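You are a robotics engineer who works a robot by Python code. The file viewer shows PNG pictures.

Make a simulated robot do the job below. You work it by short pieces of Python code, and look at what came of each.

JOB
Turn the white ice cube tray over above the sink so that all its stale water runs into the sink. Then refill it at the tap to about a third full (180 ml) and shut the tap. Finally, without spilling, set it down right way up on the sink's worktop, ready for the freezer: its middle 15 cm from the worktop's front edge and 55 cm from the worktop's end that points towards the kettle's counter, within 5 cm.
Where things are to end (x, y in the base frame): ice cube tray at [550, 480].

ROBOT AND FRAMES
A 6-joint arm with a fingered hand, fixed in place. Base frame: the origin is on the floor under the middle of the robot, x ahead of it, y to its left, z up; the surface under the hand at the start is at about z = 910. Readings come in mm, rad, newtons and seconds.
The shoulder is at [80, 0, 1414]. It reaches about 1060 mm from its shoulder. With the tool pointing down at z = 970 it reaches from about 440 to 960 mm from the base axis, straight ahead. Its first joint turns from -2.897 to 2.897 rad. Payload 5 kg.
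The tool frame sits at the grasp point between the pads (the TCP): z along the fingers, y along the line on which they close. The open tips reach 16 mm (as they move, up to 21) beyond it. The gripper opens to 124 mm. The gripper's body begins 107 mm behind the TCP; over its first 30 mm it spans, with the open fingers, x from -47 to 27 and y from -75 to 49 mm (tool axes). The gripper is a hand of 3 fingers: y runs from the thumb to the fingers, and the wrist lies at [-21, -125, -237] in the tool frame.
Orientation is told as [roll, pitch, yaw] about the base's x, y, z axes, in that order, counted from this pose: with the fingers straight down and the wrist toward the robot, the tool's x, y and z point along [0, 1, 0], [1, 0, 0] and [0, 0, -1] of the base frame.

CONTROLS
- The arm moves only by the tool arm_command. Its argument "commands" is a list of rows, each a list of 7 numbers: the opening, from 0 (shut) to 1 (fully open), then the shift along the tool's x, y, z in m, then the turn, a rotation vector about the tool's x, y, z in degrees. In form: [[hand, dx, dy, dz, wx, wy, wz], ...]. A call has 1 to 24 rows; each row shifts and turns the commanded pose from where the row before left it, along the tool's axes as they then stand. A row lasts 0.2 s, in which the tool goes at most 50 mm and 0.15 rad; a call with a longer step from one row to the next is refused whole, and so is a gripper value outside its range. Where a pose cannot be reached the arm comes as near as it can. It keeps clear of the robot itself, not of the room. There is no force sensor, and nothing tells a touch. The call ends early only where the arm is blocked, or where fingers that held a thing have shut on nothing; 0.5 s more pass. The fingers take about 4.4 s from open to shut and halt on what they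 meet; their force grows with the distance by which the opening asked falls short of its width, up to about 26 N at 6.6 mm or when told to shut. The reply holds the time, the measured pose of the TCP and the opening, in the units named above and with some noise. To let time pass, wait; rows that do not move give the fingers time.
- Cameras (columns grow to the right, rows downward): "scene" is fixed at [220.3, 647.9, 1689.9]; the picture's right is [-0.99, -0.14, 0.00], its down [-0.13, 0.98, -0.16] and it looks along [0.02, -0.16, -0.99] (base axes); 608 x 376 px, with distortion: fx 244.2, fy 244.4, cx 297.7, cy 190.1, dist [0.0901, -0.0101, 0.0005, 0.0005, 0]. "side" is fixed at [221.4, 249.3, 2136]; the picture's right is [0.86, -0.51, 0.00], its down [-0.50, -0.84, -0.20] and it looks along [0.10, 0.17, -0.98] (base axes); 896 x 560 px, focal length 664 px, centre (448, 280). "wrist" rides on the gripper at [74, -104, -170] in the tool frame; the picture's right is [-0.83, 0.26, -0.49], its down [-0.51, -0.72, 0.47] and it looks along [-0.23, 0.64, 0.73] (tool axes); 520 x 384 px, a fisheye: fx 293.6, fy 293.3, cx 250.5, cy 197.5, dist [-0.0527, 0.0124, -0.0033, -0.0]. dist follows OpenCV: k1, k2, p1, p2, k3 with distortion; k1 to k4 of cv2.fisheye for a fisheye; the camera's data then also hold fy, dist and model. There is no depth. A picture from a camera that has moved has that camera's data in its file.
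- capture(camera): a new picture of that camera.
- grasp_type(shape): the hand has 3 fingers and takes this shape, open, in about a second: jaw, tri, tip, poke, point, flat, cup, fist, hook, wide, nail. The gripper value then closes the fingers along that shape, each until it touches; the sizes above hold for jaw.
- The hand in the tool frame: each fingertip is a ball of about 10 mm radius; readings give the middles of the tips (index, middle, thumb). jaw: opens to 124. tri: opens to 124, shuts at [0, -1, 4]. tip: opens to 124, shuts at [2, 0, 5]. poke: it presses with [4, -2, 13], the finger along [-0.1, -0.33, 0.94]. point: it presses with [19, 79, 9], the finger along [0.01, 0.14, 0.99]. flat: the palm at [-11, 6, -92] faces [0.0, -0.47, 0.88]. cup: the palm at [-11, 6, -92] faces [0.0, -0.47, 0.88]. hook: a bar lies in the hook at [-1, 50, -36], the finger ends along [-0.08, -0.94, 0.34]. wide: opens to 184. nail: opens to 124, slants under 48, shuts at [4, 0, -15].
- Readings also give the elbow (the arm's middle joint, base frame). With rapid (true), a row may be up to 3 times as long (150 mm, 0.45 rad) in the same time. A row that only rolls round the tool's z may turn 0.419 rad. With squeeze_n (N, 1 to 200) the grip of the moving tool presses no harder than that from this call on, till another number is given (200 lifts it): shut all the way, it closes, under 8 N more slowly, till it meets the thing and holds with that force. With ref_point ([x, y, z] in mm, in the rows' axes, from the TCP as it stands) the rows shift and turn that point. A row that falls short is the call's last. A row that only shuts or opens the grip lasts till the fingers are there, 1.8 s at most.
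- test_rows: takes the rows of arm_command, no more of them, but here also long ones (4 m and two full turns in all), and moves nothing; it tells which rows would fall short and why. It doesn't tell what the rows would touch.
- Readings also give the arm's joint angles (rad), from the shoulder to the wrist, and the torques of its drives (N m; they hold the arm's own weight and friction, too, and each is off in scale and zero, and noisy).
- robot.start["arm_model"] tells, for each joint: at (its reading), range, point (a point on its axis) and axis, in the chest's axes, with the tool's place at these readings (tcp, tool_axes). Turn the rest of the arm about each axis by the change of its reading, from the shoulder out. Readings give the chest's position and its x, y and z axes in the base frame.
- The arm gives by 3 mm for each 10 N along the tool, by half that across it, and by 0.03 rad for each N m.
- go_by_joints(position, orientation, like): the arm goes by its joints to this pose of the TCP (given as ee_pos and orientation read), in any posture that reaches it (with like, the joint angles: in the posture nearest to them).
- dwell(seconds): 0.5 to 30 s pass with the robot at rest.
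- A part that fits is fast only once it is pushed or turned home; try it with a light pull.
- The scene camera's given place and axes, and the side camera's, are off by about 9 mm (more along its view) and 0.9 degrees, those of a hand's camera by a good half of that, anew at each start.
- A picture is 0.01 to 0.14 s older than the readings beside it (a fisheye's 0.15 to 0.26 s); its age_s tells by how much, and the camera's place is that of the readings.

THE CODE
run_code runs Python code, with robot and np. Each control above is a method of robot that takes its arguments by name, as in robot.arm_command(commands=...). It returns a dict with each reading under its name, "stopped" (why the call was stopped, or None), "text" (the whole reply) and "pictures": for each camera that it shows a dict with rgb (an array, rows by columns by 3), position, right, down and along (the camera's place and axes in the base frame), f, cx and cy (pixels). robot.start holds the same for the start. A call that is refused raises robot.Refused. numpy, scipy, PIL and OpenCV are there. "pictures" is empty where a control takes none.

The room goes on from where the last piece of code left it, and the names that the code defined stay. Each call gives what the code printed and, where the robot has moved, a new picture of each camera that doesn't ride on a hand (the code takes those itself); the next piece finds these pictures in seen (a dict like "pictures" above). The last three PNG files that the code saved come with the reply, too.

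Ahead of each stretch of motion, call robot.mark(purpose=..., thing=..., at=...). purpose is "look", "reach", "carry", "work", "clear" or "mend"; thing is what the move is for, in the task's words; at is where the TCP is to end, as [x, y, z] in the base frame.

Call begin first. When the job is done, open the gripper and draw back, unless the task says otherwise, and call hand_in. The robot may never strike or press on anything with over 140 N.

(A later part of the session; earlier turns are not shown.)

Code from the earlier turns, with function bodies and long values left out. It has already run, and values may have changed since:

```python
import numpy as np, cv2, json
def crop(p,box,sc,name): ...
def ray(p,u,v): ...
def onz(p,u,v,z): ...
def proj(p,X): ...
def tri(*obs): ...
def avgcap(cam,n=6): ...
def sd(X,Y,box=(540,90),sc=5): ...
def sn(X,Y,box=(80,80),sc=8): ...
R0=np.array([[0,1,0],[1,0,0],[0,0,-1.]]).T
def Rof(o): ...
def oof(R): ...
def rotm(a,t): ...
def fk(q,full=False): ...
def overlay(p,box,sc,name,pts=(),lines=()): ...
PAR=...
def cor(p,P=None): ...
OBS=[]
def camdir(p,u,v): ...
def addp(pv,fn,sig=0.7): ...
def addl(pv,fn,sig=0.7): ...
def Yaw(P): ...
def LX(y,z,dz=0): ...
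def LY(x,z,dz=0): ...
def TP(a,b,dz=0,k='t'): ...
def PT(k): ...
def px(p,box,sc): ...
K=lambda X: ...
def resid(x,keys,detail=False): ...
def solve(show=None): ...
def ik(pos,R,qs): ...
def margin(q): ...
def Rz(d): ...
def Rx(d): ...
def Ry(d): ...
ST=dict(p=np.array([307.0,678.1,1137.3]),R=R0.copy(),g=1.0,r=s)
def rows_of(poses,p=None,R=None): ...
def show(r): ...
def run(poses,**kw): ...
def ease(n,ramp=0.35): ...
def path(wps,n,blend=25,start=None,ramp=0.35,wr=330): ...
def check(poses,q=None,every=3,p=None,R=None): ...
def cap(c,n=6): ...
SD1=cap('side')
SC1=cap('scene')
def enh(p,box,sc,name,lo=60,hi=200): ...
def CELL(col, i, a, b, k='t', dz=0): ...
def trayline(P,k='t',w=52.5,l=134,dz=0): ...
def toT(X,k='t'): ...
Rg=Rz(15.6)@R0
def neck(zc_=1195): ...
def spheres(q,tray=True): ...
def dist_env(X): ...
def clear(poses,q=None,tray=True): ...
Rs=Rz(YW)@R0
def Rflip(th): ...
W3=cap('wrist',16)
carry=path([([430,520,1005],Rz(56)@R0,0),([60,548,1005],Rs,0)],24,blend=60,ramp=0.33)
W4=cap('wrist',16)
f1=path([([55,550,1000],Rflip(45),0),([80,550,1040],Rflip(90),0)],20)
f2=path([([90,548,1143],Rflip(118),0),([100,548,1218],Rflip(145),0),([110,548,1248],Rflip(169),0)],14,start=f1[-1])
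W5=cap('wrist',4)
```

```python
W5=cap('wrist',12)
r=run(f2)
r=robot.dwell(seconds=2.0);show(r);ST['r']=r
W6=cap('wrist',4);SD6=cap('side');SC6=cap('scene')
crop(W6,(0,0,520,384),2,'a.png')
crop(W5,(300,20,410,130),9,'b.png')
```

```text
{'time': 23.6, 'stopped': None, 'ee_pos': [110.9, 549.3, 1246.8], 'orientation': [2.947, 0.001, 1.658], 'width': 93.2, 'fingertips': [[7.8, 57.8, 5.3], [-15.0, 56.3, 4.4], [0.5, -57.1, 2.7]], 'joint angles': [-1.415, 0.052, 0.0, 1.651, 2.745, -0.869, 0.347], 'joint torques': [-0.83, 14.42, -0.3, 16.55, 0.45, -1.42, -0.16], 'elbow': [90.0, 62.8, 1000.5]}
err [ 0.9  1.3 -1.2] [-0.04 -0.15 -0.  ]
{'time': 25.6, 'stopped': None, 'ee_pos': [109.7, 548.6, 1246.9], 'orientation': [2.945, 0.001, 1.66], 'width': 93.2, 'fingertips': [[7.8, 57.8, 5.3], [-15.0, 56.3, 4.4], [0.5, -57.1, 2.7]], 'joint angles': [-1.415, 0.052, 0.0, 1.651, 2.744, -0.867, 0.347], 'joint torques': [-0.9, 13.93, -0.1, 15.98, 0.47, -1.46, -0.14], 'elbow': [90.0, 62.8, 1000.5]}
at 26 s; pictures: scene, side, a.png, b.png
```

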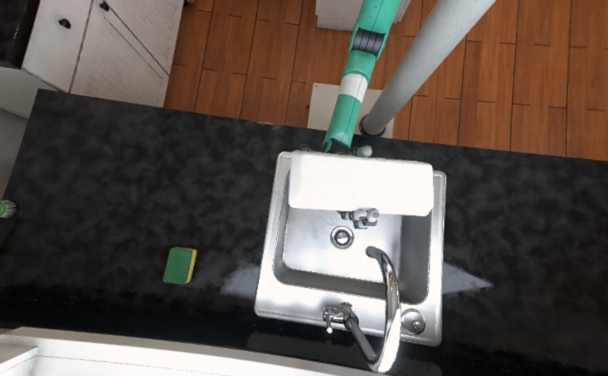

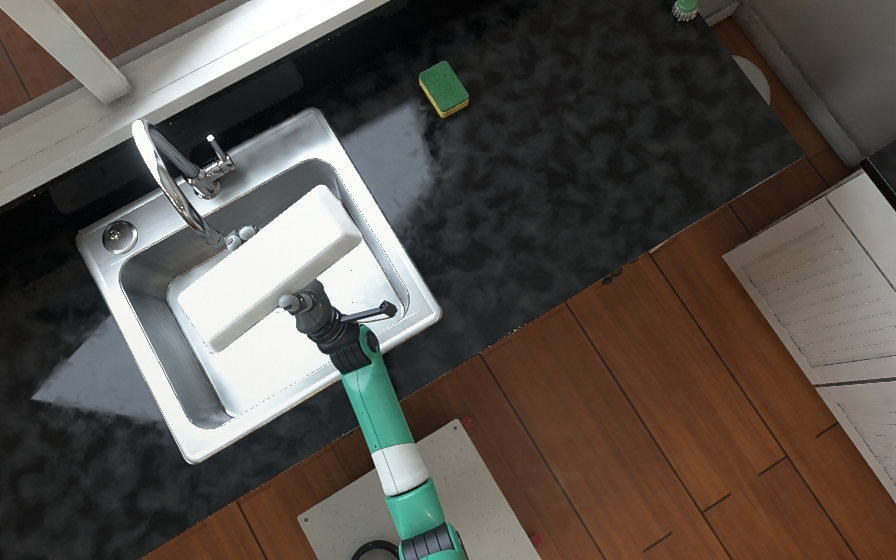

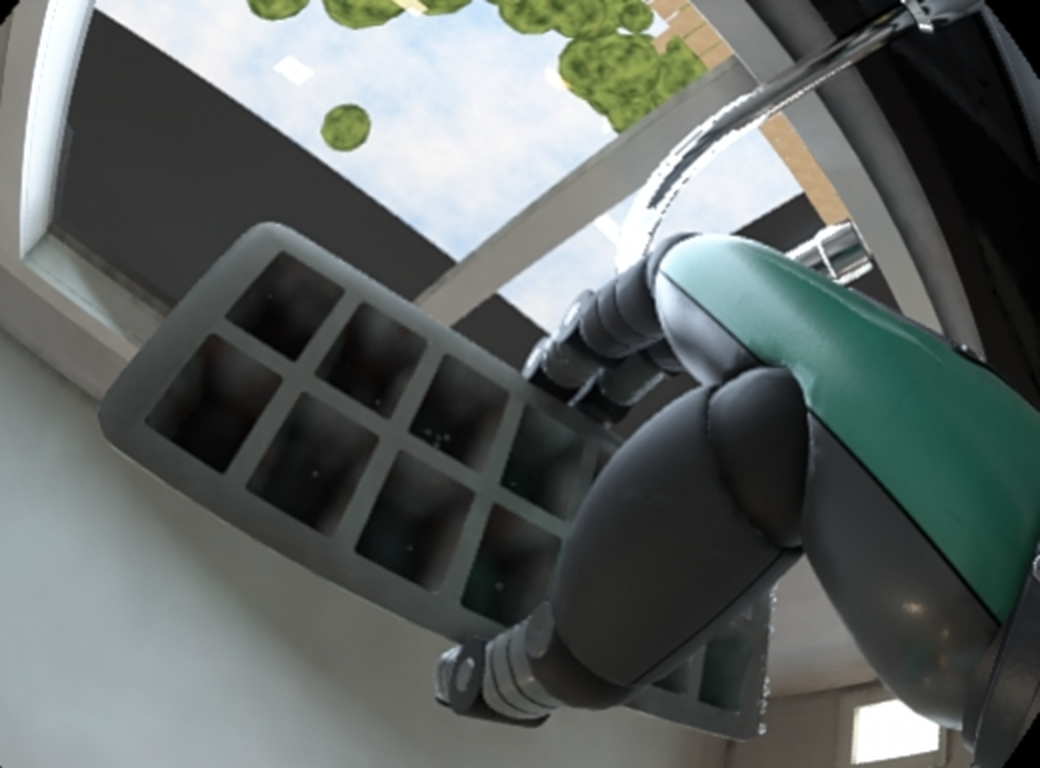

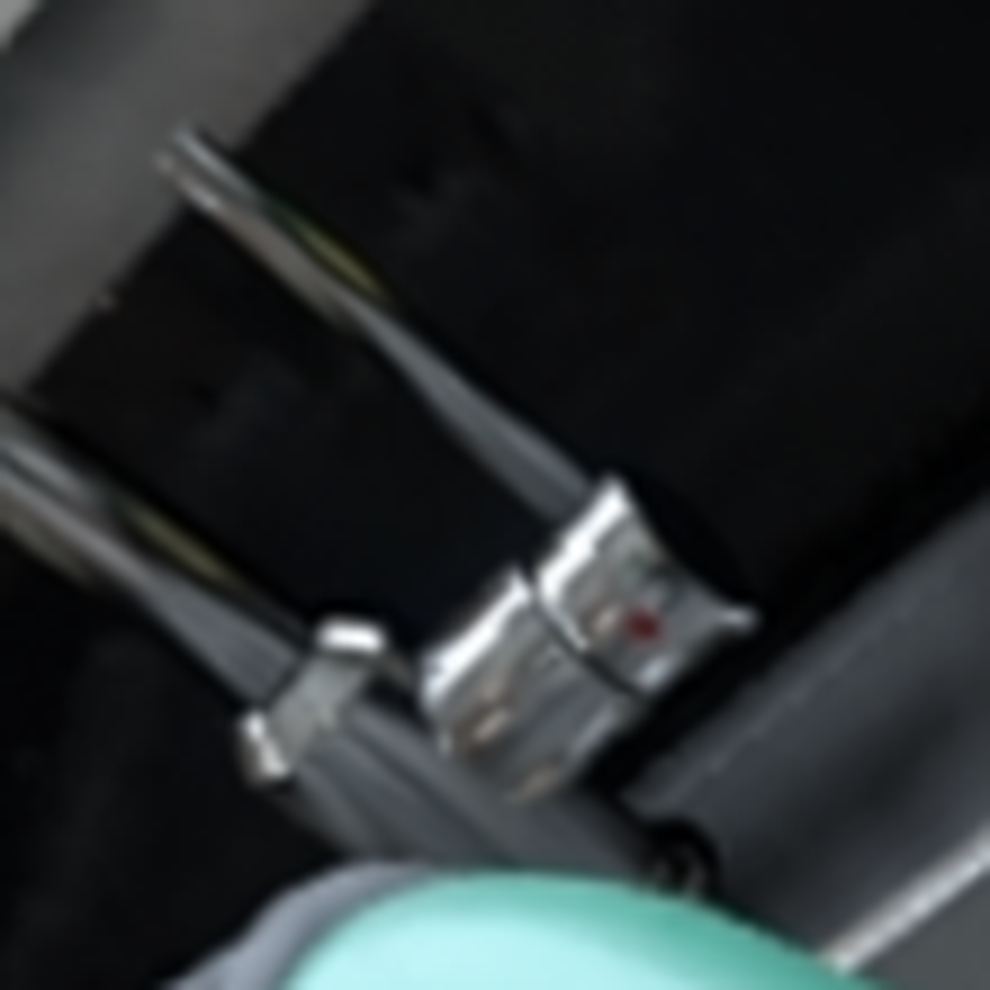

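```python
I4=px(W4,(0,0),2.5);I5=px(W5,(0,0),2.5);J5=px(W5,(300,20),9);I6=px(W6,(0,0),2);J4=px(W4,(220,0),7)
PAR.update(ex=47,ey=678,ez=1095,rx=107,ry=850,rz=965,sly=960,slz=1040)
addp(I4(934,190),PT('e'),1.5);addp(I5(538,296),PT('e'),1.5);addp(I6(859,247),PT('e'),1.5)
addp((SD1,120+683/7,100+985/7),PT('e'),1.5)
addp(J5(168,143),PT('l'),1);addp(I4(953,203),PT('l'),3)
addp(J5(641,581),PT('h'),1)
addp(J5(643,626),PT('r'));addp((SD1,120+768/7,100+494/7),PT('r'))
addp(I4(493,119),PT('p'),1)
for pv in [I4(200,207),I4(340,118),I4(60,312)]: addl(pv,LY('rx0','zc',2),1.5)
for pv in [I4(100,352),I4(250,235)]: addl(pv,LY('bx0','zc'),1.5)
for pv in [I4(560,246),I4(700,342),I5(1020,292),I5(1140,196)]: addl(pv,LX('by1','zc'),1.5)
for pv in [I4(100,880),I4(190,943)]: addl(pv,LX('ry0','zc',2),1.5)
for pv in [I4(125,568),I4(90,617)]: addl(pv,LY('fx0','zf'),1)
for pv in [I4(160,770),I4(300,865),I4(440,940)]: addl(pv,LX('fy0','zf'),1)
addl(I5(1240,425),LX('fy1','zf'),1)
for pv in [J4(360,0),J4(820,340),J5(370,0),J5(30,385),I5(600,345),I6(900,165),I6(980,340),(SD1,120+560/7,100+3/7),(SD1,120,100+303/7),sn(20,893,(290,230),7)]: addl(pv,LX('sly','slz'),2)
solve()
P=PAR
fl=[[P['fx0'],P['fy0'],P['zf']],[P['fx1'],P['fy0'],P['zf']],[P['fx1'],P['fy1'],P['zf']],[P['fx0'],P['fy1'],P['zf']],[P['fx0'],P['fy0'],P['zf']]]
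overlay(cor(W4),(0,0,520,384),2.5,'a.png',lines=[fl],pts=[PT(k)(P) for k in 'elh'])
```

```text
zc=909.0±1.4, yf=316.9±1.3, xe=1103.4±2.7, rx0=-218.1±2.4, rx1=321.5±1.6, ry0=408.1±1.0, ry1=915.6±1.8, bx0=-181.7±2.2, bx1=281.0±1.9, by0=446.5±1.6, by1=818.6±1.5, fx0=-162.1±2.5, fx1=264.2±1.9, fy0=463.9±1.2, fy1=800.9±2.0, zf=744.0±3.9, yaw=0.1±0.1, tx=781.5±1.2, ty=448.5±0.8, tz=944.5±2.1, ta=15.5±0.2, tl=118.6±0.8, tw=40.7±0.3, sx=552.4±2.8, sy=803.5±1.8, sz=936.7±4.3, px=-140.2±2.2, py=861.1±3.4, pz=934.6±3.2, ox=49.1±2.5, oy=678.7±3.3, oz=1105.5±9.0, scene0=-0.7±0.3, scene1=-0.3±0.2, scene2=-0.1±0.1, scene3=0.7±2.9, scene4=1.2±4.0, scene5=-1.2±1.9, side0=0.6±0.2, side1=0.4±0.2, side2=0.1±0.1, side3=-1.8±3.9, side4=2.6±4.2, side5=-11.8±2.2, wrist0=0.0±0.1, wrist1=-0.3±0.2, wrist2=-0.0±0.1, wrist3=-0.6±1.0, wrist4=-2.6±1.1, wrist5=6.2±0.8, dv=3.5±0.1, dx=52.3±2.4, dy=662.3±3.2, dz=741.6±11.9, lx=117.0±1.1, ly=866.6±2.0, lz=1068.9±1.7, hx=108.9±1.5, hy=865.9±2.7, hz=963.1±2.3, ux=783.1±1.2, uy=450.0±0.8, uz=944.4±1.4, ua=15.6±0.2, ex=52.9±1.0, ey=673.4±1.8, ez=1118.4±0.8, rx=108.7±1.3, ry=848.8±2.5, rz=963.6±1.9, sly=947.2±3.9, slz=1051.0±2.0
big [(15, ('wrist', 'l', 1.7)), (45, ('wrist', 'l', 3.1)), (56, ('wrist', 'l', 1.5)), (58, ('side', 'l', 1.4)), (63, ('scene', 'l', 1.7)), (65, ('wrist', 'l', 4.3)), (89, ('side', 'p', 2.0)), (91, ('wrist', 'p', 2.3)), (92, ('wrist', 'p', 3.2)), (93, ('wrist', 'p', 2.6)), (115, ('wrist', 'l', 1.5)), (149, ('wrist', 'p', 1.4)), (152, ('wrist', 'p', 4.2)), (157, ('wrist', 'l', 1.5)), (159, ('wrist', 'l', 2.1)), (179, ('wrist', 'l', 4.2)), (183, ('scene', 'l', 1.7))] 48.25796202964426
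at 26 s; pictures: a.png
```

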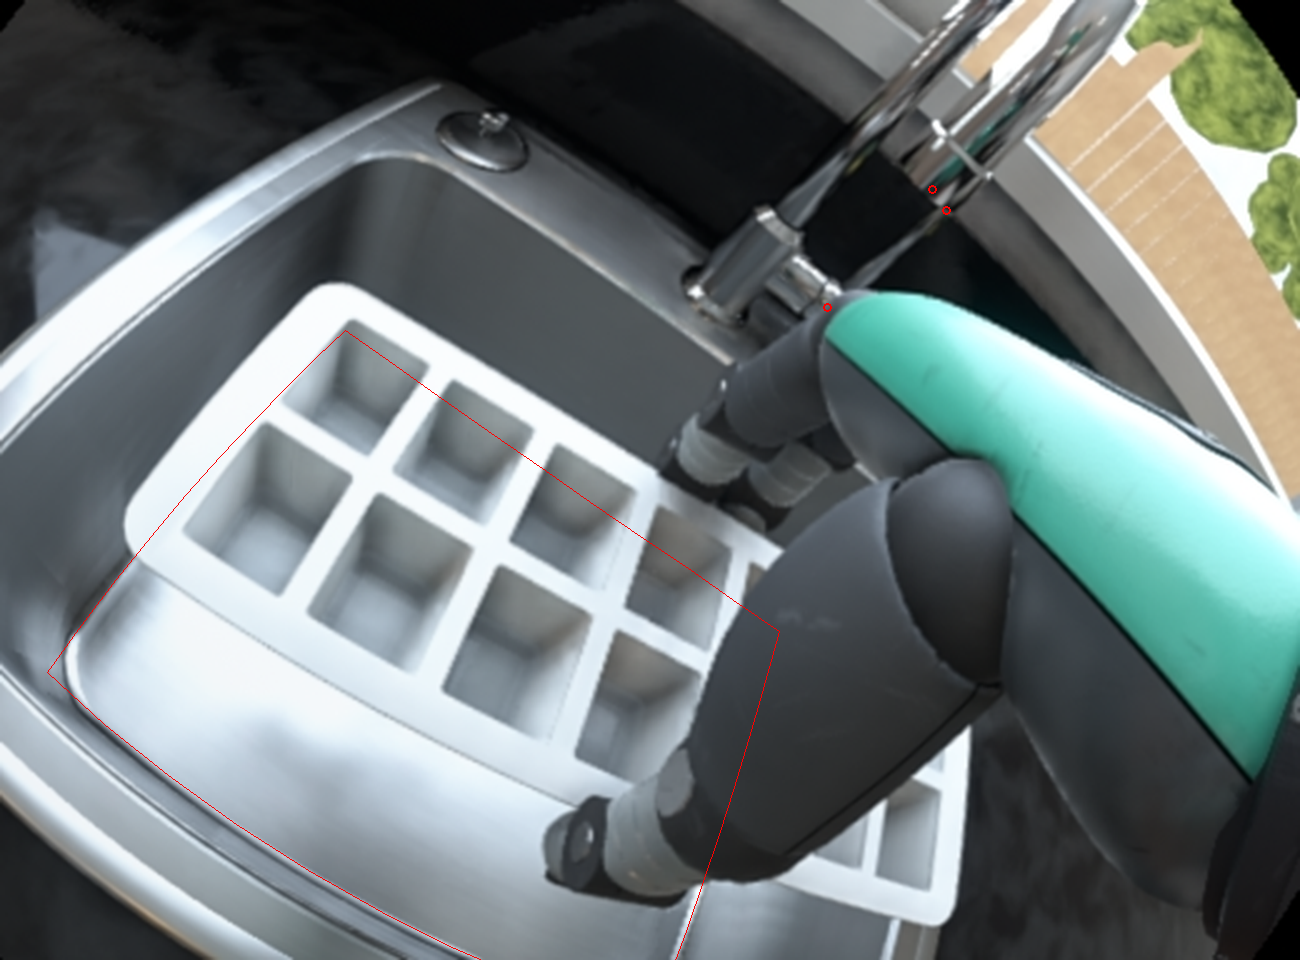

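```python
def neck(zc_=1178):
    a=np.linspace(0,np.pi,25)
    return np.vstack([np.linspace([52,866,910],[52,866,zc_],40),np.c_[np.full(25,52),770+96*np.cos(a),zc_+96*np.sin(a)],np.linspace([52,674,zc_],[52,674,1122],10)])
NECK=neck()
b1=path([([100,548,1218],Rflip(145),0),([90,548,1143],Rflip(118),0),([80,550,1042],Rflip(90),0),([66,565,965],Rflip(45),0),([56,610,890],Rz(93)@R0,0)],24,ramp=0.14,wr=600,blend=30)
q=check(b1,every=6);clear(b1)
R90=Rz(90)@R0
b2=path([([56,668,825],R90,0),([56,671,792],R90,0)],7,start=b1[-1],blend=15)
check(b2,q,every=6,p=b1[-1][0],R=b1[-1][1]);clear(b2,q)
print(robot.test_rows(commands=rows_of(b1))['text'])
```

```text
max step mm 27.5 deg 7.9
0 [ 109.  548. 1246.] q [-1.4   0.06  1.64  2.71 -0.89  0.36] m 0.15 e 2e-07 dq 0.03 elb [  90.   62. 1002.] fa [111. 182. 978.] wr [ 152.  426. 1009.]
6 [  92.  548. 1158.] q [-1.13  0.19  1.48  2.02 -1.35  0.37] m 0.66 e 6e-09 dq 0.10 elb [ 130.  105. 1014.] fa [182. 215. 986.] wr [ 288.  440. 1009.]
12 [  76.  554. 1020.] q [-1.08  0.25  1.5   1.38 -1.53  0.06] m 0.48 e 3e-09 dq 0.11 elb [ 148.  126. 1023.] fa [ 206.  234. 1005.] wr [ 322.  451. 1052.]
18 [ 63. 580. 940.] q [-1.3   0.23  1.77  0.62 -1.47 -0.06] m 0.54 e 5e-09 dq 0.14 elb [ 115.  128. 1019.] fa [ 148.  247. 1032.] wr [ 208.  467. 1136.]
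23 [ 56. 610. 890.] q [-1.56  0.23  1.75  0.04 -1.33 -0.06] m 0.68 e 2e-07 dq 0.04 elb [  81.  133. 1019.] fa [  82.  256. 1029.] wr [  84.  486. 1127.]
{('neck', 'hand'): (37, 4, 'hand4'), ('counter', 'hand'): (40, 2, 'hand11'), ('counter', 'fore'): (36, 2, 'fore'), ('neck', 'tray'): (56, 12, 'tray'), ('counter', 'tray'): (52, 11, 'tray')}
max step mm 22.6 deg 0.8
0 [ 56. 615. 885.] q [-1.56  0.24  1.72  0.03 -1.31 -0.05] m 0.69 e 5e-08 dq 0.02 elb [  81.  135. 1020.] fa [  82.  259. 1028.] wr [  83.  491. 1122.]
6 [ 56. 671. 792.] q [-1.58  0.34  1.32 -0.   -1.01  0.01] m 0.99 e 1e-07 dq 0.02 elb [  79.  176. 1036.] fa [  79.  297. 1007.] wr [  77.  546. 1030.]
{('counter', 'hand'): (32, 6, 'hand1'), ('counter', 'fore'): (53, 6, 'fore'), ('counter', 'tray'): (24, 6, 'tray')}
every row is in reach
fingertips at the last pose, as now bent (base frame): [[45.0, 667.0, 884.0], [68.0, 667.0, 884.0], [59.0, 553.0, 886.0]]
at 26 s; pictures: scene, side
```

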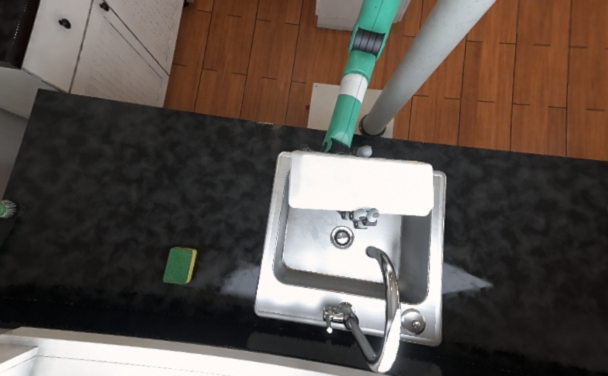

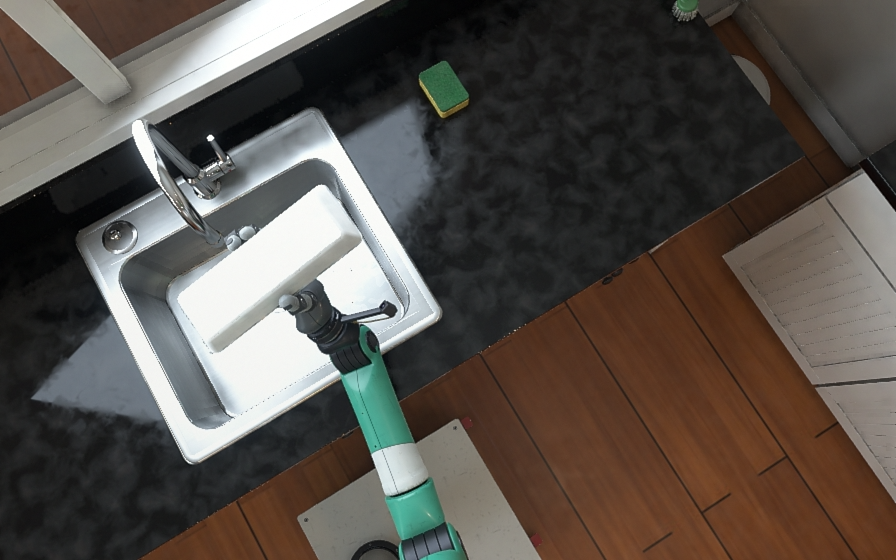

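```python
robot.mark(purpose='carry',thing='white ice cube tray',at=[56,661,767])
r=run(b1)
W7=cap('wrist',12)
b2=path([([56,659,830],R90,0),([56,661,795],R90,0)],7,blend=15)
r=run(b2)
W8=cap('wrist',16);SD8=cap('side');SC8=cap('scene')
crop(W7,(0,0,520,384),2.5,'a.png');crop(W8,(0,0,520,384),2.5,'b.png')
```

```text
{'time': 30.6, 'stopped': None, 'ee_pos': [57.1, 610.0, 888.8], 'orientation': [-0.001, -0.001, 1.625], 'width': 92.9, 'fingertips': [[9.5, 57.0, 4.6], [-16.0, 55.0, 4.7], [-0.1, -57.9, 3.8]], 'joint angles': [-1.564, 0.229, 0.0, 1.749, 0.037, -1.332, -0.059], 'joint torques': [-0.75, 18.2, 0.03, 16.15, 0.24, 1.55, 0.11], 'elbow': [79.7, 131.0, 1018.2]}
err [ 1.1 -0.  -1.2] [ 0.06 -0.05  0.11]
{'time': 32.6, 'stopped': None, 'ee_pos': [56.9, 661.1, 794.1], 'orientation': [0.002, -0.005, 1.575], 'width': 95.1, 'fingertips': [[8.5, 58.1, 6.0], [-16.0, 55.0, 4.7], [0.9, -58.3, 3.4]], 'joint angles': [-1.574, 0.312, 0.0, 1.367, 0.002, -1.028, 0.0], 'joint torques': [-0.38, 20.44, -0.19, 16.68, 0.19, 1.6, 0.09], 'elbow': [80.3, 165.3, 1029.4]}
err [ 0.9  0.1 -0.9] [0.29 0.12 0.24]
at 33 s; pictures: scene, side, a.png, b.png
```

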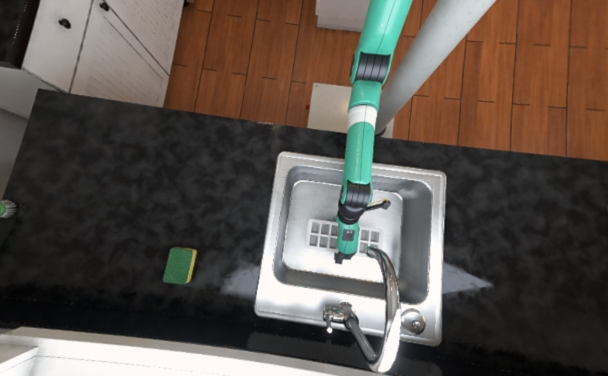

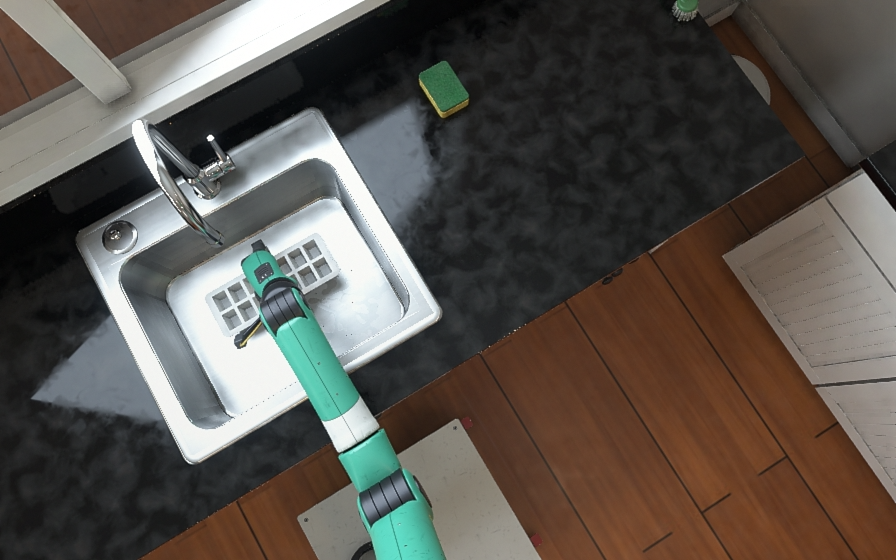

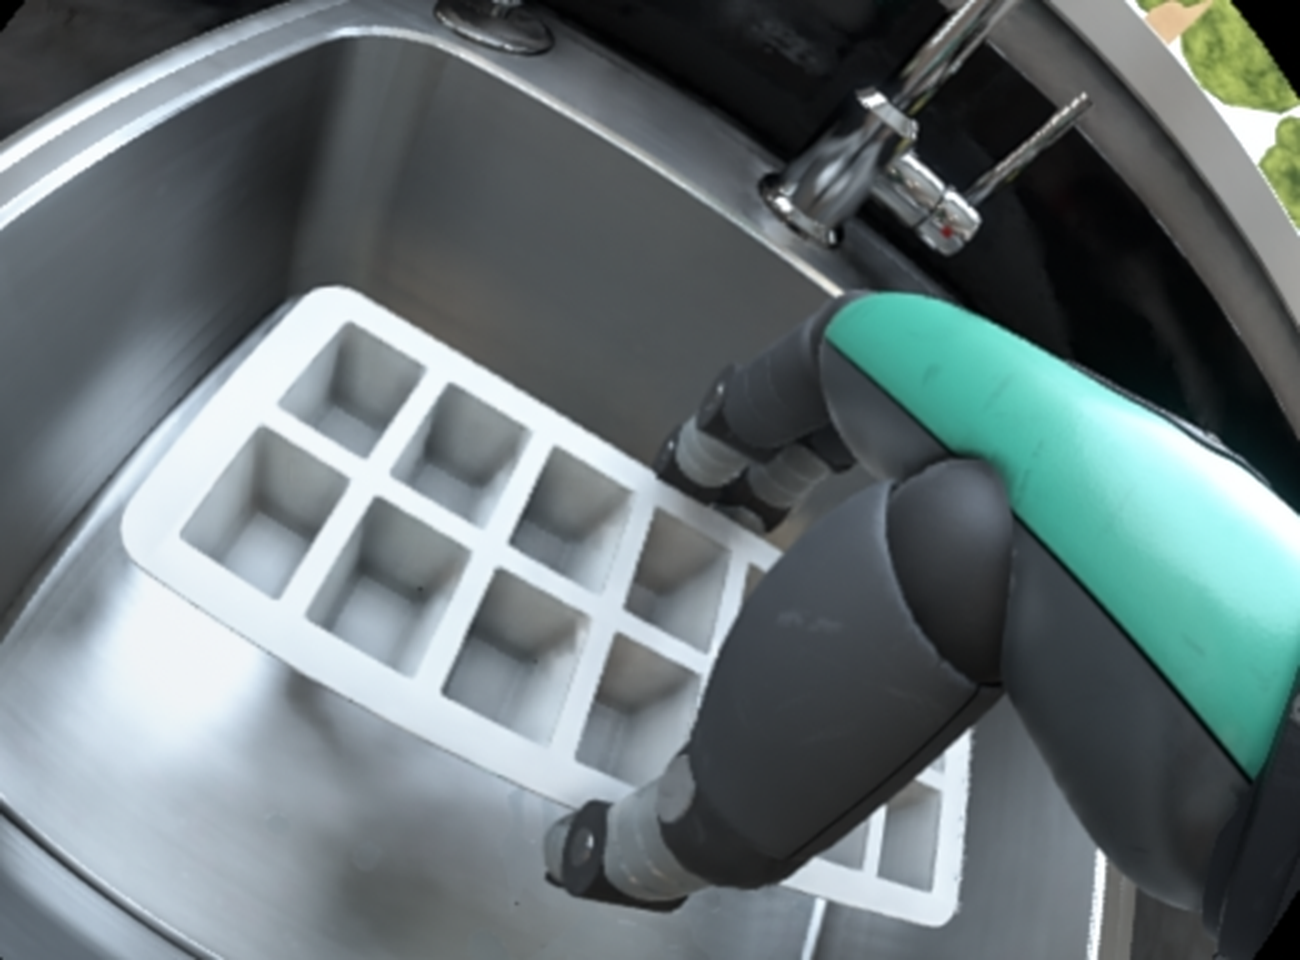

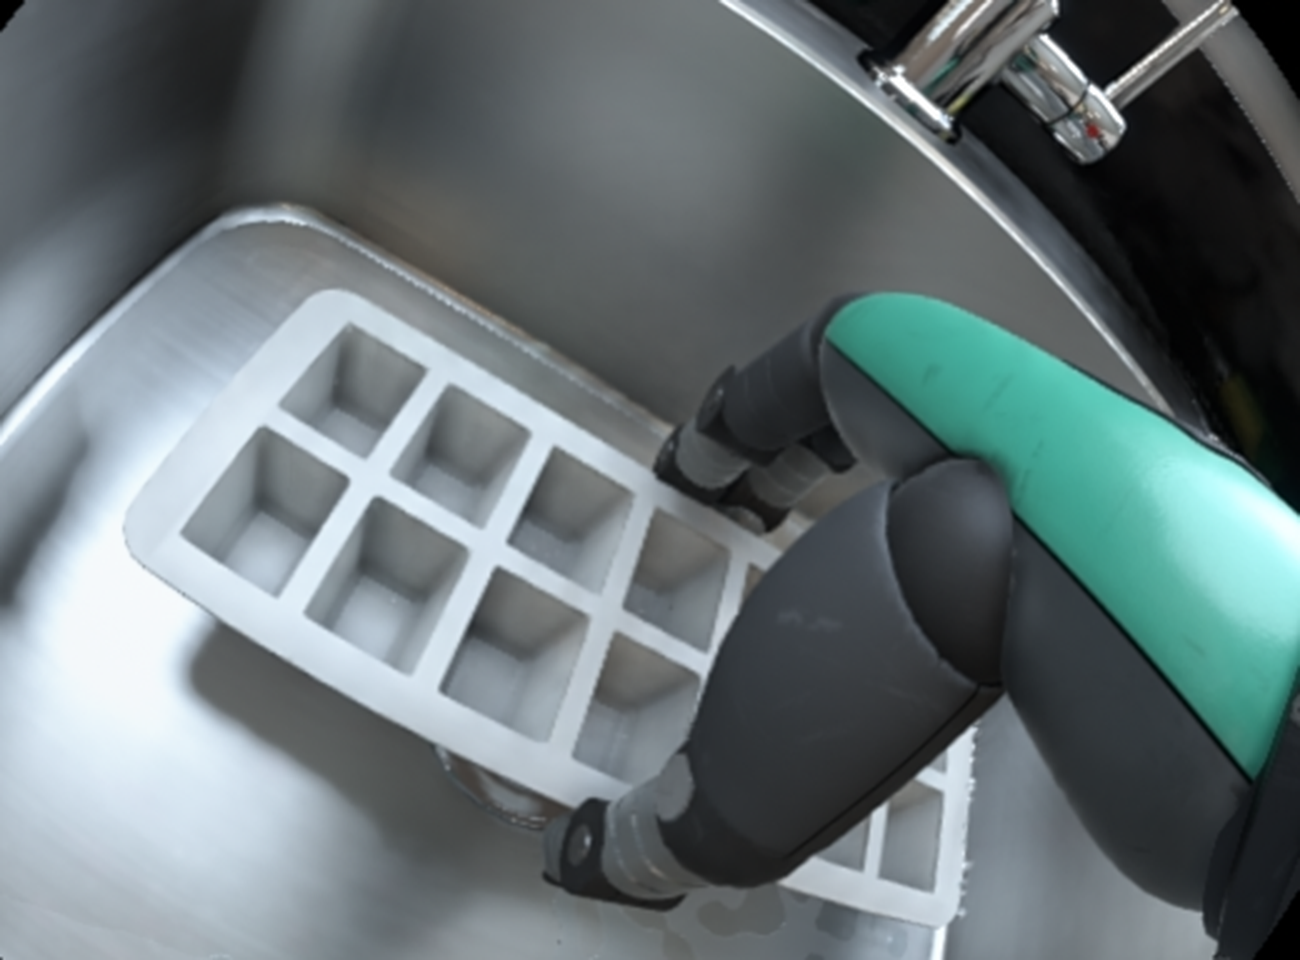

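```python
I7=px(W7,(0,0),2.5);I8=px(W8,(0,0),2.5)
print('speck',tri((cor(W7),517/2.5,903/2.5),(cor(W8),559/2.5,942/2.5)))
addp(I7(947,232),PT('r'));addp(I8(1093,131),PT('r'));addp(I7(1088,96),PT('l'),1);addp(I8(1234,6),PT('l'),1.5)
addp(I7(956,222),PT('h'),2)
for pv in [I7(170,412),I7(60,552),I8(150,272),I8(50,366)]: addl(pv,LY('fx0','zf'),1)
for pv in [I8(400,255),I8(560,352),I8(660,422)]: addl(pv,LX('fy1','zf'),1)
for pv in [I7(820,930),I8(946,945)]: addl(pv,LY('fx1','zf'),1)
for pv in [I7(60,848),I7(180,937)]: addl(pv,LX('fy0','zf'),1)
solve(['zc','zf','fx0','fx1','fy0','fy1','lx','ly','lz','hx','hy','hz','rx','ry','rz','dx','dy','dz'])
# drain ring
for z in (730,735,740,745,750):
    c=onz(cor(SC1),322+903/15-40,217+308/15,z); rr=np.linalg.norm(onz(cor(SC1),322+(1085-600)/15,217+308/15,z)-c)
    print(z,c.round(1),round(rr,1),[round(float(np.linalg.norm(onz(cor(W8),*pv[1:],z)-c)),1) for pv in [I8(434,750),I8(470,800),I8(535,829)]])
TE=[ST['r']['joint torques']]+[robot.dwell(seconds=0.5)['joint torques'] for i in range(3)]
print(np.array(TE))
crop(W8,(340,0,510,100),7,'a.png')
enh(W4,(60,115,260,305),5,'b.png',70,220);enh(W7,(60,115,260,305),5,'c.png',70,220)
```

```text
speck (array([245.5, 610.2, 358.6]), [6.7, 6.7])
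zc=909.0±1.3, fx0=-160.7±1.8, fx1=264.9±1.6, fy0=465.8±1.0, fy1=800.1±1.5, zf=748.0±1.5, dx=52.4±2.3, dy=662.7±3.2, dz=742.0±11.8, lx=116.2±1.0, ly=868.3±1.7, lz=1068.1±1.2, hx=109.5±1.3, hy=864.9±2.4, hz=965.0±1.9, rx=108.1±0.7, ry=849.8±1.5, rz=963.5±0.7
big [(15, ('wrist', 'l', 1.8)), (45, ('wrist', 'l', 2.9)), (58, ('side', 'l', 1.5)), (63, ('scene', 'l', 1.4)), (65, ('wrist', 'l', 4.6)), (89, ('side', 'p', 2.2)), (90, ('side', 'p', 1.5)), (91, ('wrist', 'p', 2.4)), (92, ('wrist', 'p', 3.4)), (93, ('wrist', 'p', 2.9)), (115, ('wrist', 'l', 1.5)), (152, ('wrist', 'p', 4.4)), (157, ('wrist', 'l', 1.5)), (158, ('wrist', 'l', 1.4)), (159, ('wrist', 'l', 2.1)), (170, ('wrist', 'l', 1.4)), (175, ('wrist', 'l', 1.4)), (179, ('wrist', 'l', 4.2)), (183, ('scene', 'l', 1.7)), (186, ('wrist', 'p', 3.8)), (187, ('wrist', 'p', 5.2)), (188, ('wrist', 'p', 2.3)), (189, ('wrist', 'l', 4.4)), (190, ('wrist', 'l', 7.8)), (191, ('wrist', 'l', 2.0)), (192, ('wrist', 'l', 2.7)), (195, ('wrist', 'l', 1.5)), (196, ('wrist', 'l', 4.3)), (198, ('wrist', 'l', 2.0))] 95.96102393542309
730 [ 49.4 662.1 730. ] 46.1 [42.5, 44.1, 45.2]
735 [ 50.3 662.  735. ] 45.9 [44.7, 45.7, 45.6]
740 [ 51.1 662.  740. ] 45.7 [46.9, 47.4, 46.1]
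745 [ 52.  661.9 745. ] 45.4 [49.0, 49.1, 46.7]
750 [ 52.9 661.8 750. ] 45.2 [51.2, 50.9, 47.6]
[[-0.38 20.44 -0.19 16.68  0.19  1.6   0.09]
 [-1.11 20.52 -0.45 15.59  0.1   1.44  0.15]
 [-1.02 20.89 -0.07 15.86  0.2   1.51  0.09]
 [-0.86 20.88 -0.8  16.14  0.18  1.51  0.14]]
at 34 s; pictures: scene, side, a.png, b.png, c.png
```

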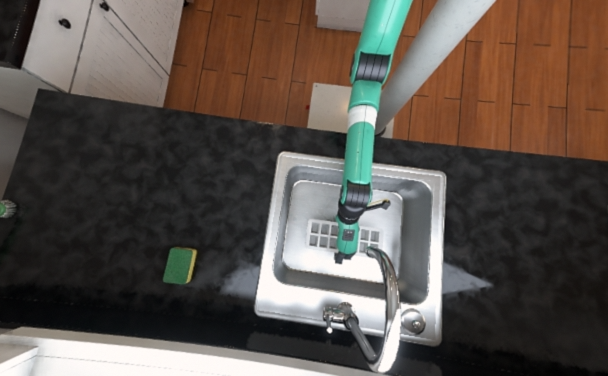

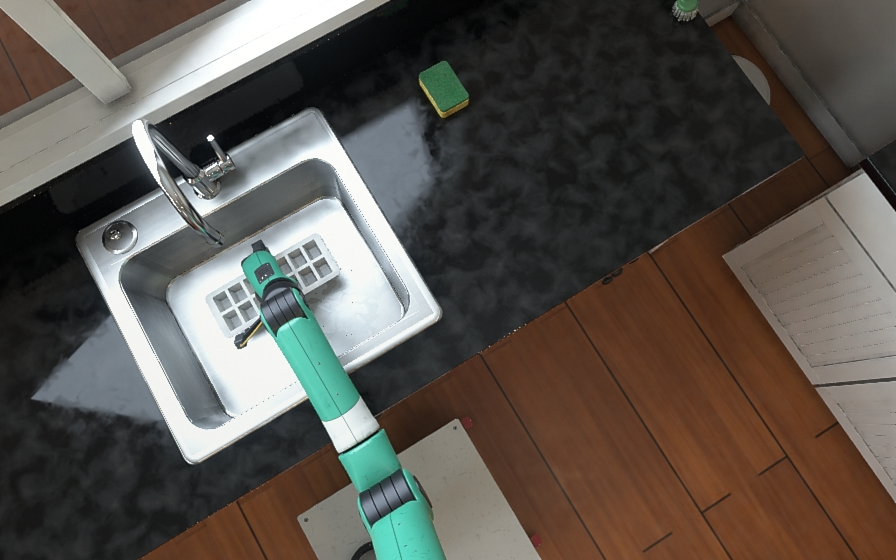

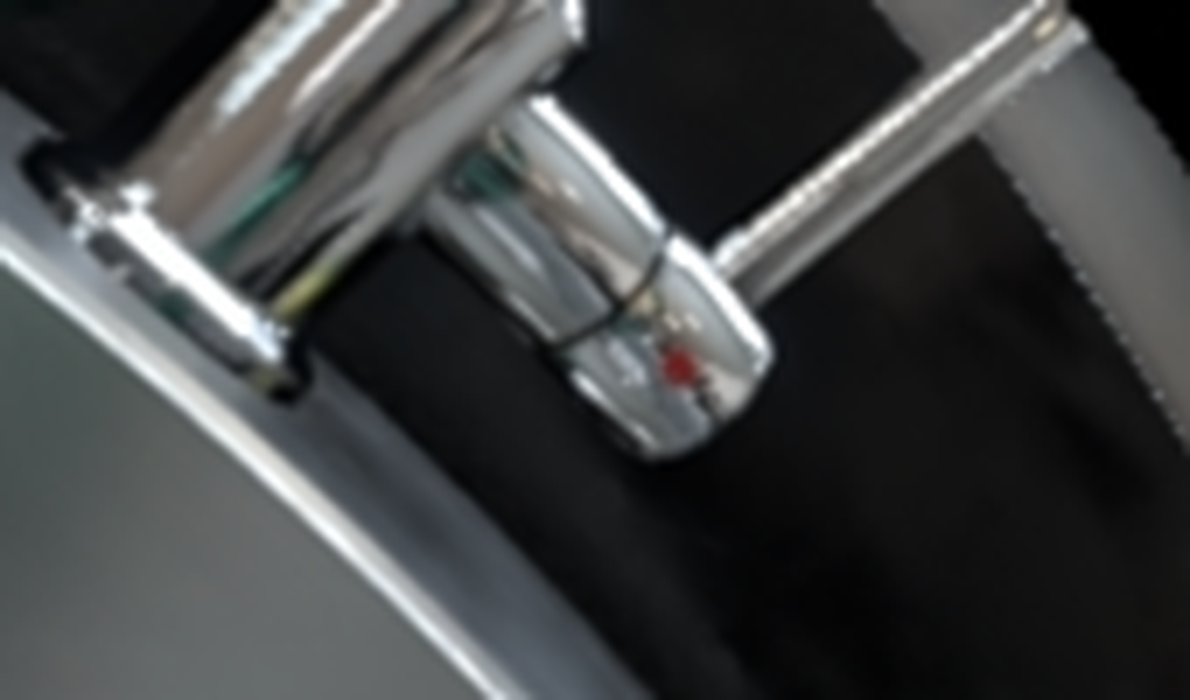

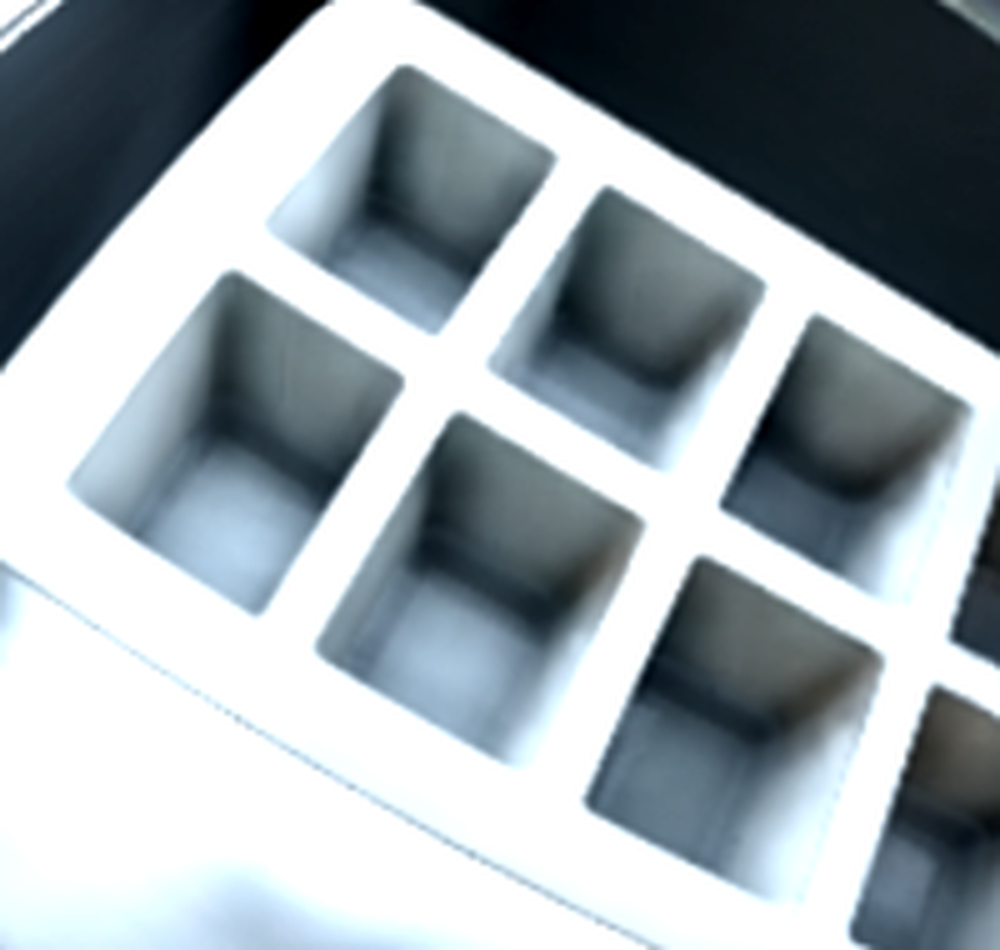

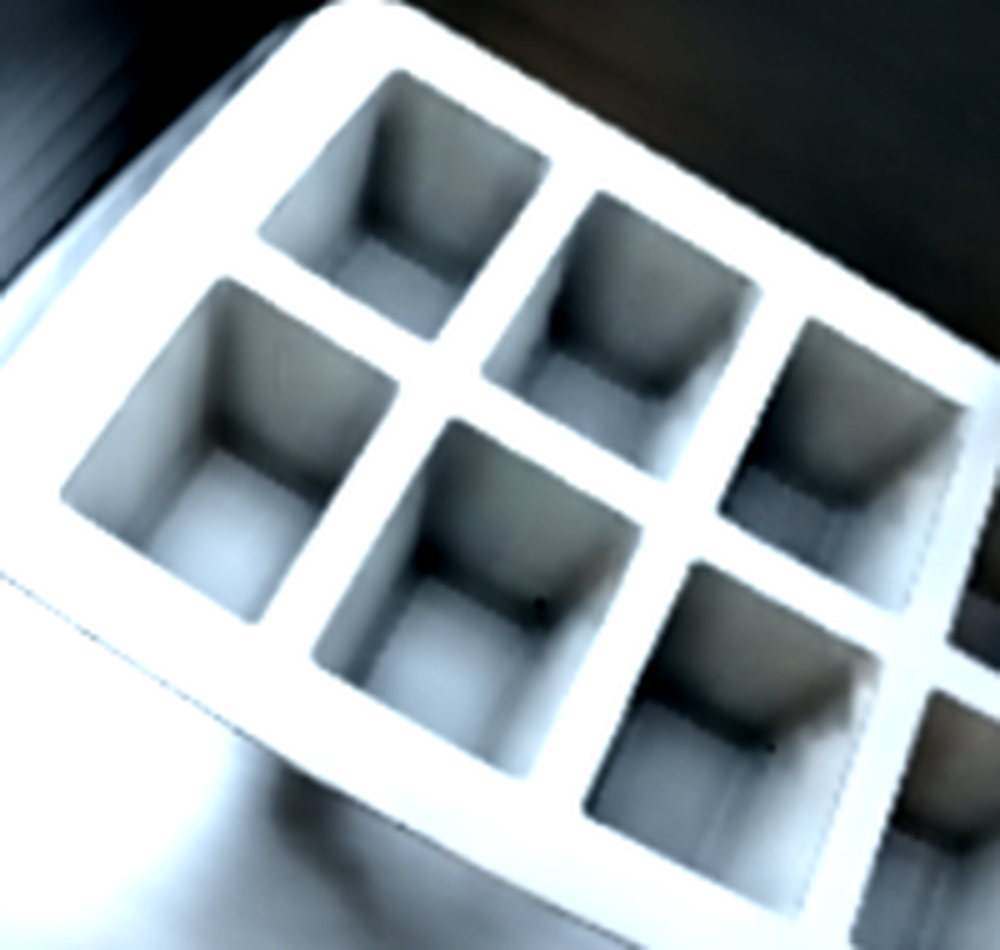

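```python
def uses(fn,key):
    P=dict(PAR);a=np.hstack(fn(P)) if isinstance(fn(P),tuple) else fn(P);P[key]+=1;b=np.hstack(fn(P)) if isinstance(fn(P),tuple) else fn(P)
    return not np.allclose(a,b)
for i,o in enumerate(OBS):
    if uses(o[3],'zf') and o[1]['cam']=='wrist': OBS[i]=o[:4]+(6,)
solve()
def br(p,box,sc,name,lo=-0.05,hi=0.2,bl=0.6):
    im=cv2.GaussianBlur(np.asarray(p['rgb'],np.float32),(0,0),bl)+1
    v=np.log(im[...,2]/im[...,0]); g=np.clip((v-lo)/(hi-lo)*255,0,255).astype(np.uint8)
    crop({'rgb':cv2.applyColorMap(g,cv2.COLORMAP_VIRIDIS)[...,::-1]},box,sc,name)
br(W4,(60,115,300,325),4,'a.png');br(W7,(60,115,300,325),4,'b.png')
ps=[robot.capture(camera='wrist')['pictures']['wrist'] for i in range(3)]
for p in ps: print(p['position'],p['along'],p['age_s'])
print(np.std(np.asarray(ps[0]['rgb'],float)-ps[1]['rgb']))
```

```text
zc=908.6±1.3, yf=316.6±1.3, xe=1102.7±2.7, rx0=-218.7±2.2, rx1=320.7±1.6, ry0=407.7±1.1, ry1=915.8±1.7, bx0=-182.3±2.0, bx1=280.2±2.0, by0=446.4±1.6, by1=818.7±1.4, fx0=-163.1±2.8, fx1=265.7±2.0, fy0=463.7±2.5, fy1=800.7±2.7, zf=747.0±4.7, yaw=0.0±0.1, tx=781.1±1.2, ty=448.2±0.8, tz=944.5±2.0, ta=15.5±0.2, tl=118.6±0.8, tw=40.6±0.3, sx=552.3±2.8, sy=803.5±1.8, sz=935.8±4.3, px=-140.6±2.2, py=861.8±3.4, pz=933.3±3.2, ox=48.5±2.4, oy=678.9±3.2, oz=1104.6±9.0, scene0=-0.6±0.3, scene1=-0.2±0.2, scene2=-0.1±0.1, scene3=0.8±2.9, scene4=1.8±4.0, scene5=-1.5±1.9, side0=0.6±0.2, side1=0.4±0.2, side2=0.1±0.1, side3=-1.5±3.9, side4=3.9±4.4, side5=-12.1±2.1, wrist0=-0.1±0.1, wrist1=-0.3±0.1, wrist2=-0.1±0.1, wrist3=-0.6±1.0, wrist4=-2.8±1.1, wrist5=6.0±0.8, dv=3.5±0.1, dx=52.0±2.3, dy=662.2±3.2, dz=742.3±11.9, lx=115.9±1.0, ly=867.9±1.7, lz=1067.9±1.2, hx=109.3±1.3, hy=864.4±2.4, hz=964.7±1.9, ux=782.8±1.2, uy=449.9±0.8, uz=944.5±1.4, ua=15.6±0.2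, ex=52.8±1.0, ey=673.2±1.8, ez=1118.3±0.8, rx=108.0±0.7, ry=849.1±1.5, rz=963.5±0.7, sly=947.5±3.9, slz=1050.5±2.0
big [(42, ('side', 'l', 1.4)), (45, ('wrist', 'l', 3.3)), (56, ('wrist', 'l', 1.5)), (64, ('wrist', 'l', 1.9)), (65, ('wrist', 'l', 6.0)), (89, ('side', 'p', 1.9)), (90, ('side', 'p', 1.4)), (91, ('wrist', 'p', 2.0)), (92, ('wrist', 'p', 2.9)), (93, ('wrist', 'p', 2.5)), (115, ('wrist', 'l', 1.4)), (152, ('wrist', 'p', 4.4)), (157, ('wrist', 'l', 1.8)), (159, ('wrist', 'l', 2.3)), (168, ('wrist', 'l', 1.5)), (169, ('wrist', 'l', 2.3)), (175, ('wrist', 'l', 1.5)), (179, ('wrist', 'l', 4.7)), (183, ('scene', 'l', 1.7)), (186, ('wrist', 'p', 3.7)), (187, ('wrist', 'p', 5.1)), (188, ('wrist', 'p', 2.7)), (189, ('wrist', 'l', 5.9)), (190, ('wrist', 'l', 9.2)), (192, ('wrist', 'l', 1.4)), (195, ('wrist', 'l', 1.6)), (196, ('wrist', 'l', 4.9)), (198, ('wrist', 'l', 2.9)), (199, ('wrist', 'l', 1.6))] 54.94742705976354
[-16.9 558.  964.9] [ 0.2278  0.6448 -0.7296] 0.257
[-16.9 558.  964.9] [ 0.2278  0.6448 -0.7296] 0.257
[-16.9 558.  964.9] [ 0.2278  0.6448 -0.7296] 0.257
1.128457400815874
at 34 s; pictures: a.png, b.png
```

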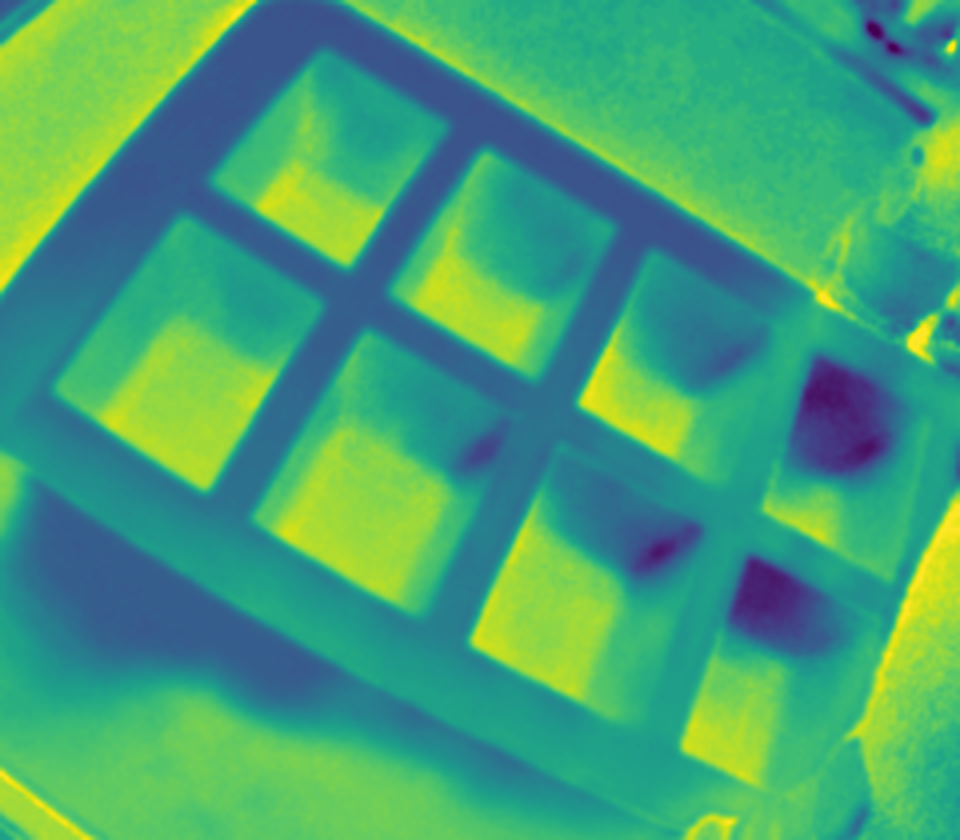

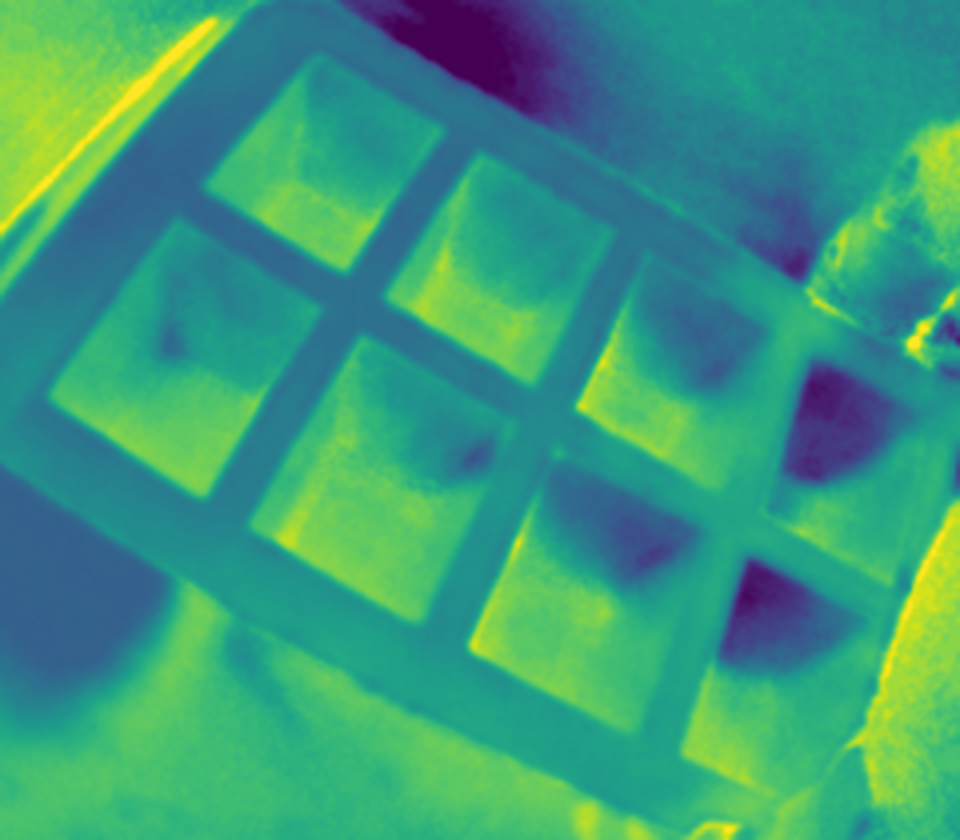

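```python
r=run(path([([56,661,764],R90,0)],7,blend=0))
W9=cap('wrist',16)
crop(W9,(0,0,520,384),2.5,'a.png')
```

```text
{'time': 36.0, 'stopped': None, 'ee_pos': [57.4, 660.5, 762.9], 'orientation': [0.002, -0.005, 1.575], 'width': 94.5, 'fingertips': [[9.4, 57.0, 5.4], [-16.0, 55.0, 4.7], [-0.4, -57.8, 2.5]], 'joint angles': [-1.573, 0.316, 0.0, 1.278, 0.002, -0.942, -0.002], 'joint torques': [-0.52, 20.37, -0.37, 16.02, 0.2, 1.48, 0.12], 'elbow': [79.3, 168.3, 1031.1]}
err [ 1.4 -0.5 -1.1] [0.29 0.12 0.24]
at 36 s; pictures: scene, side, a.png
```

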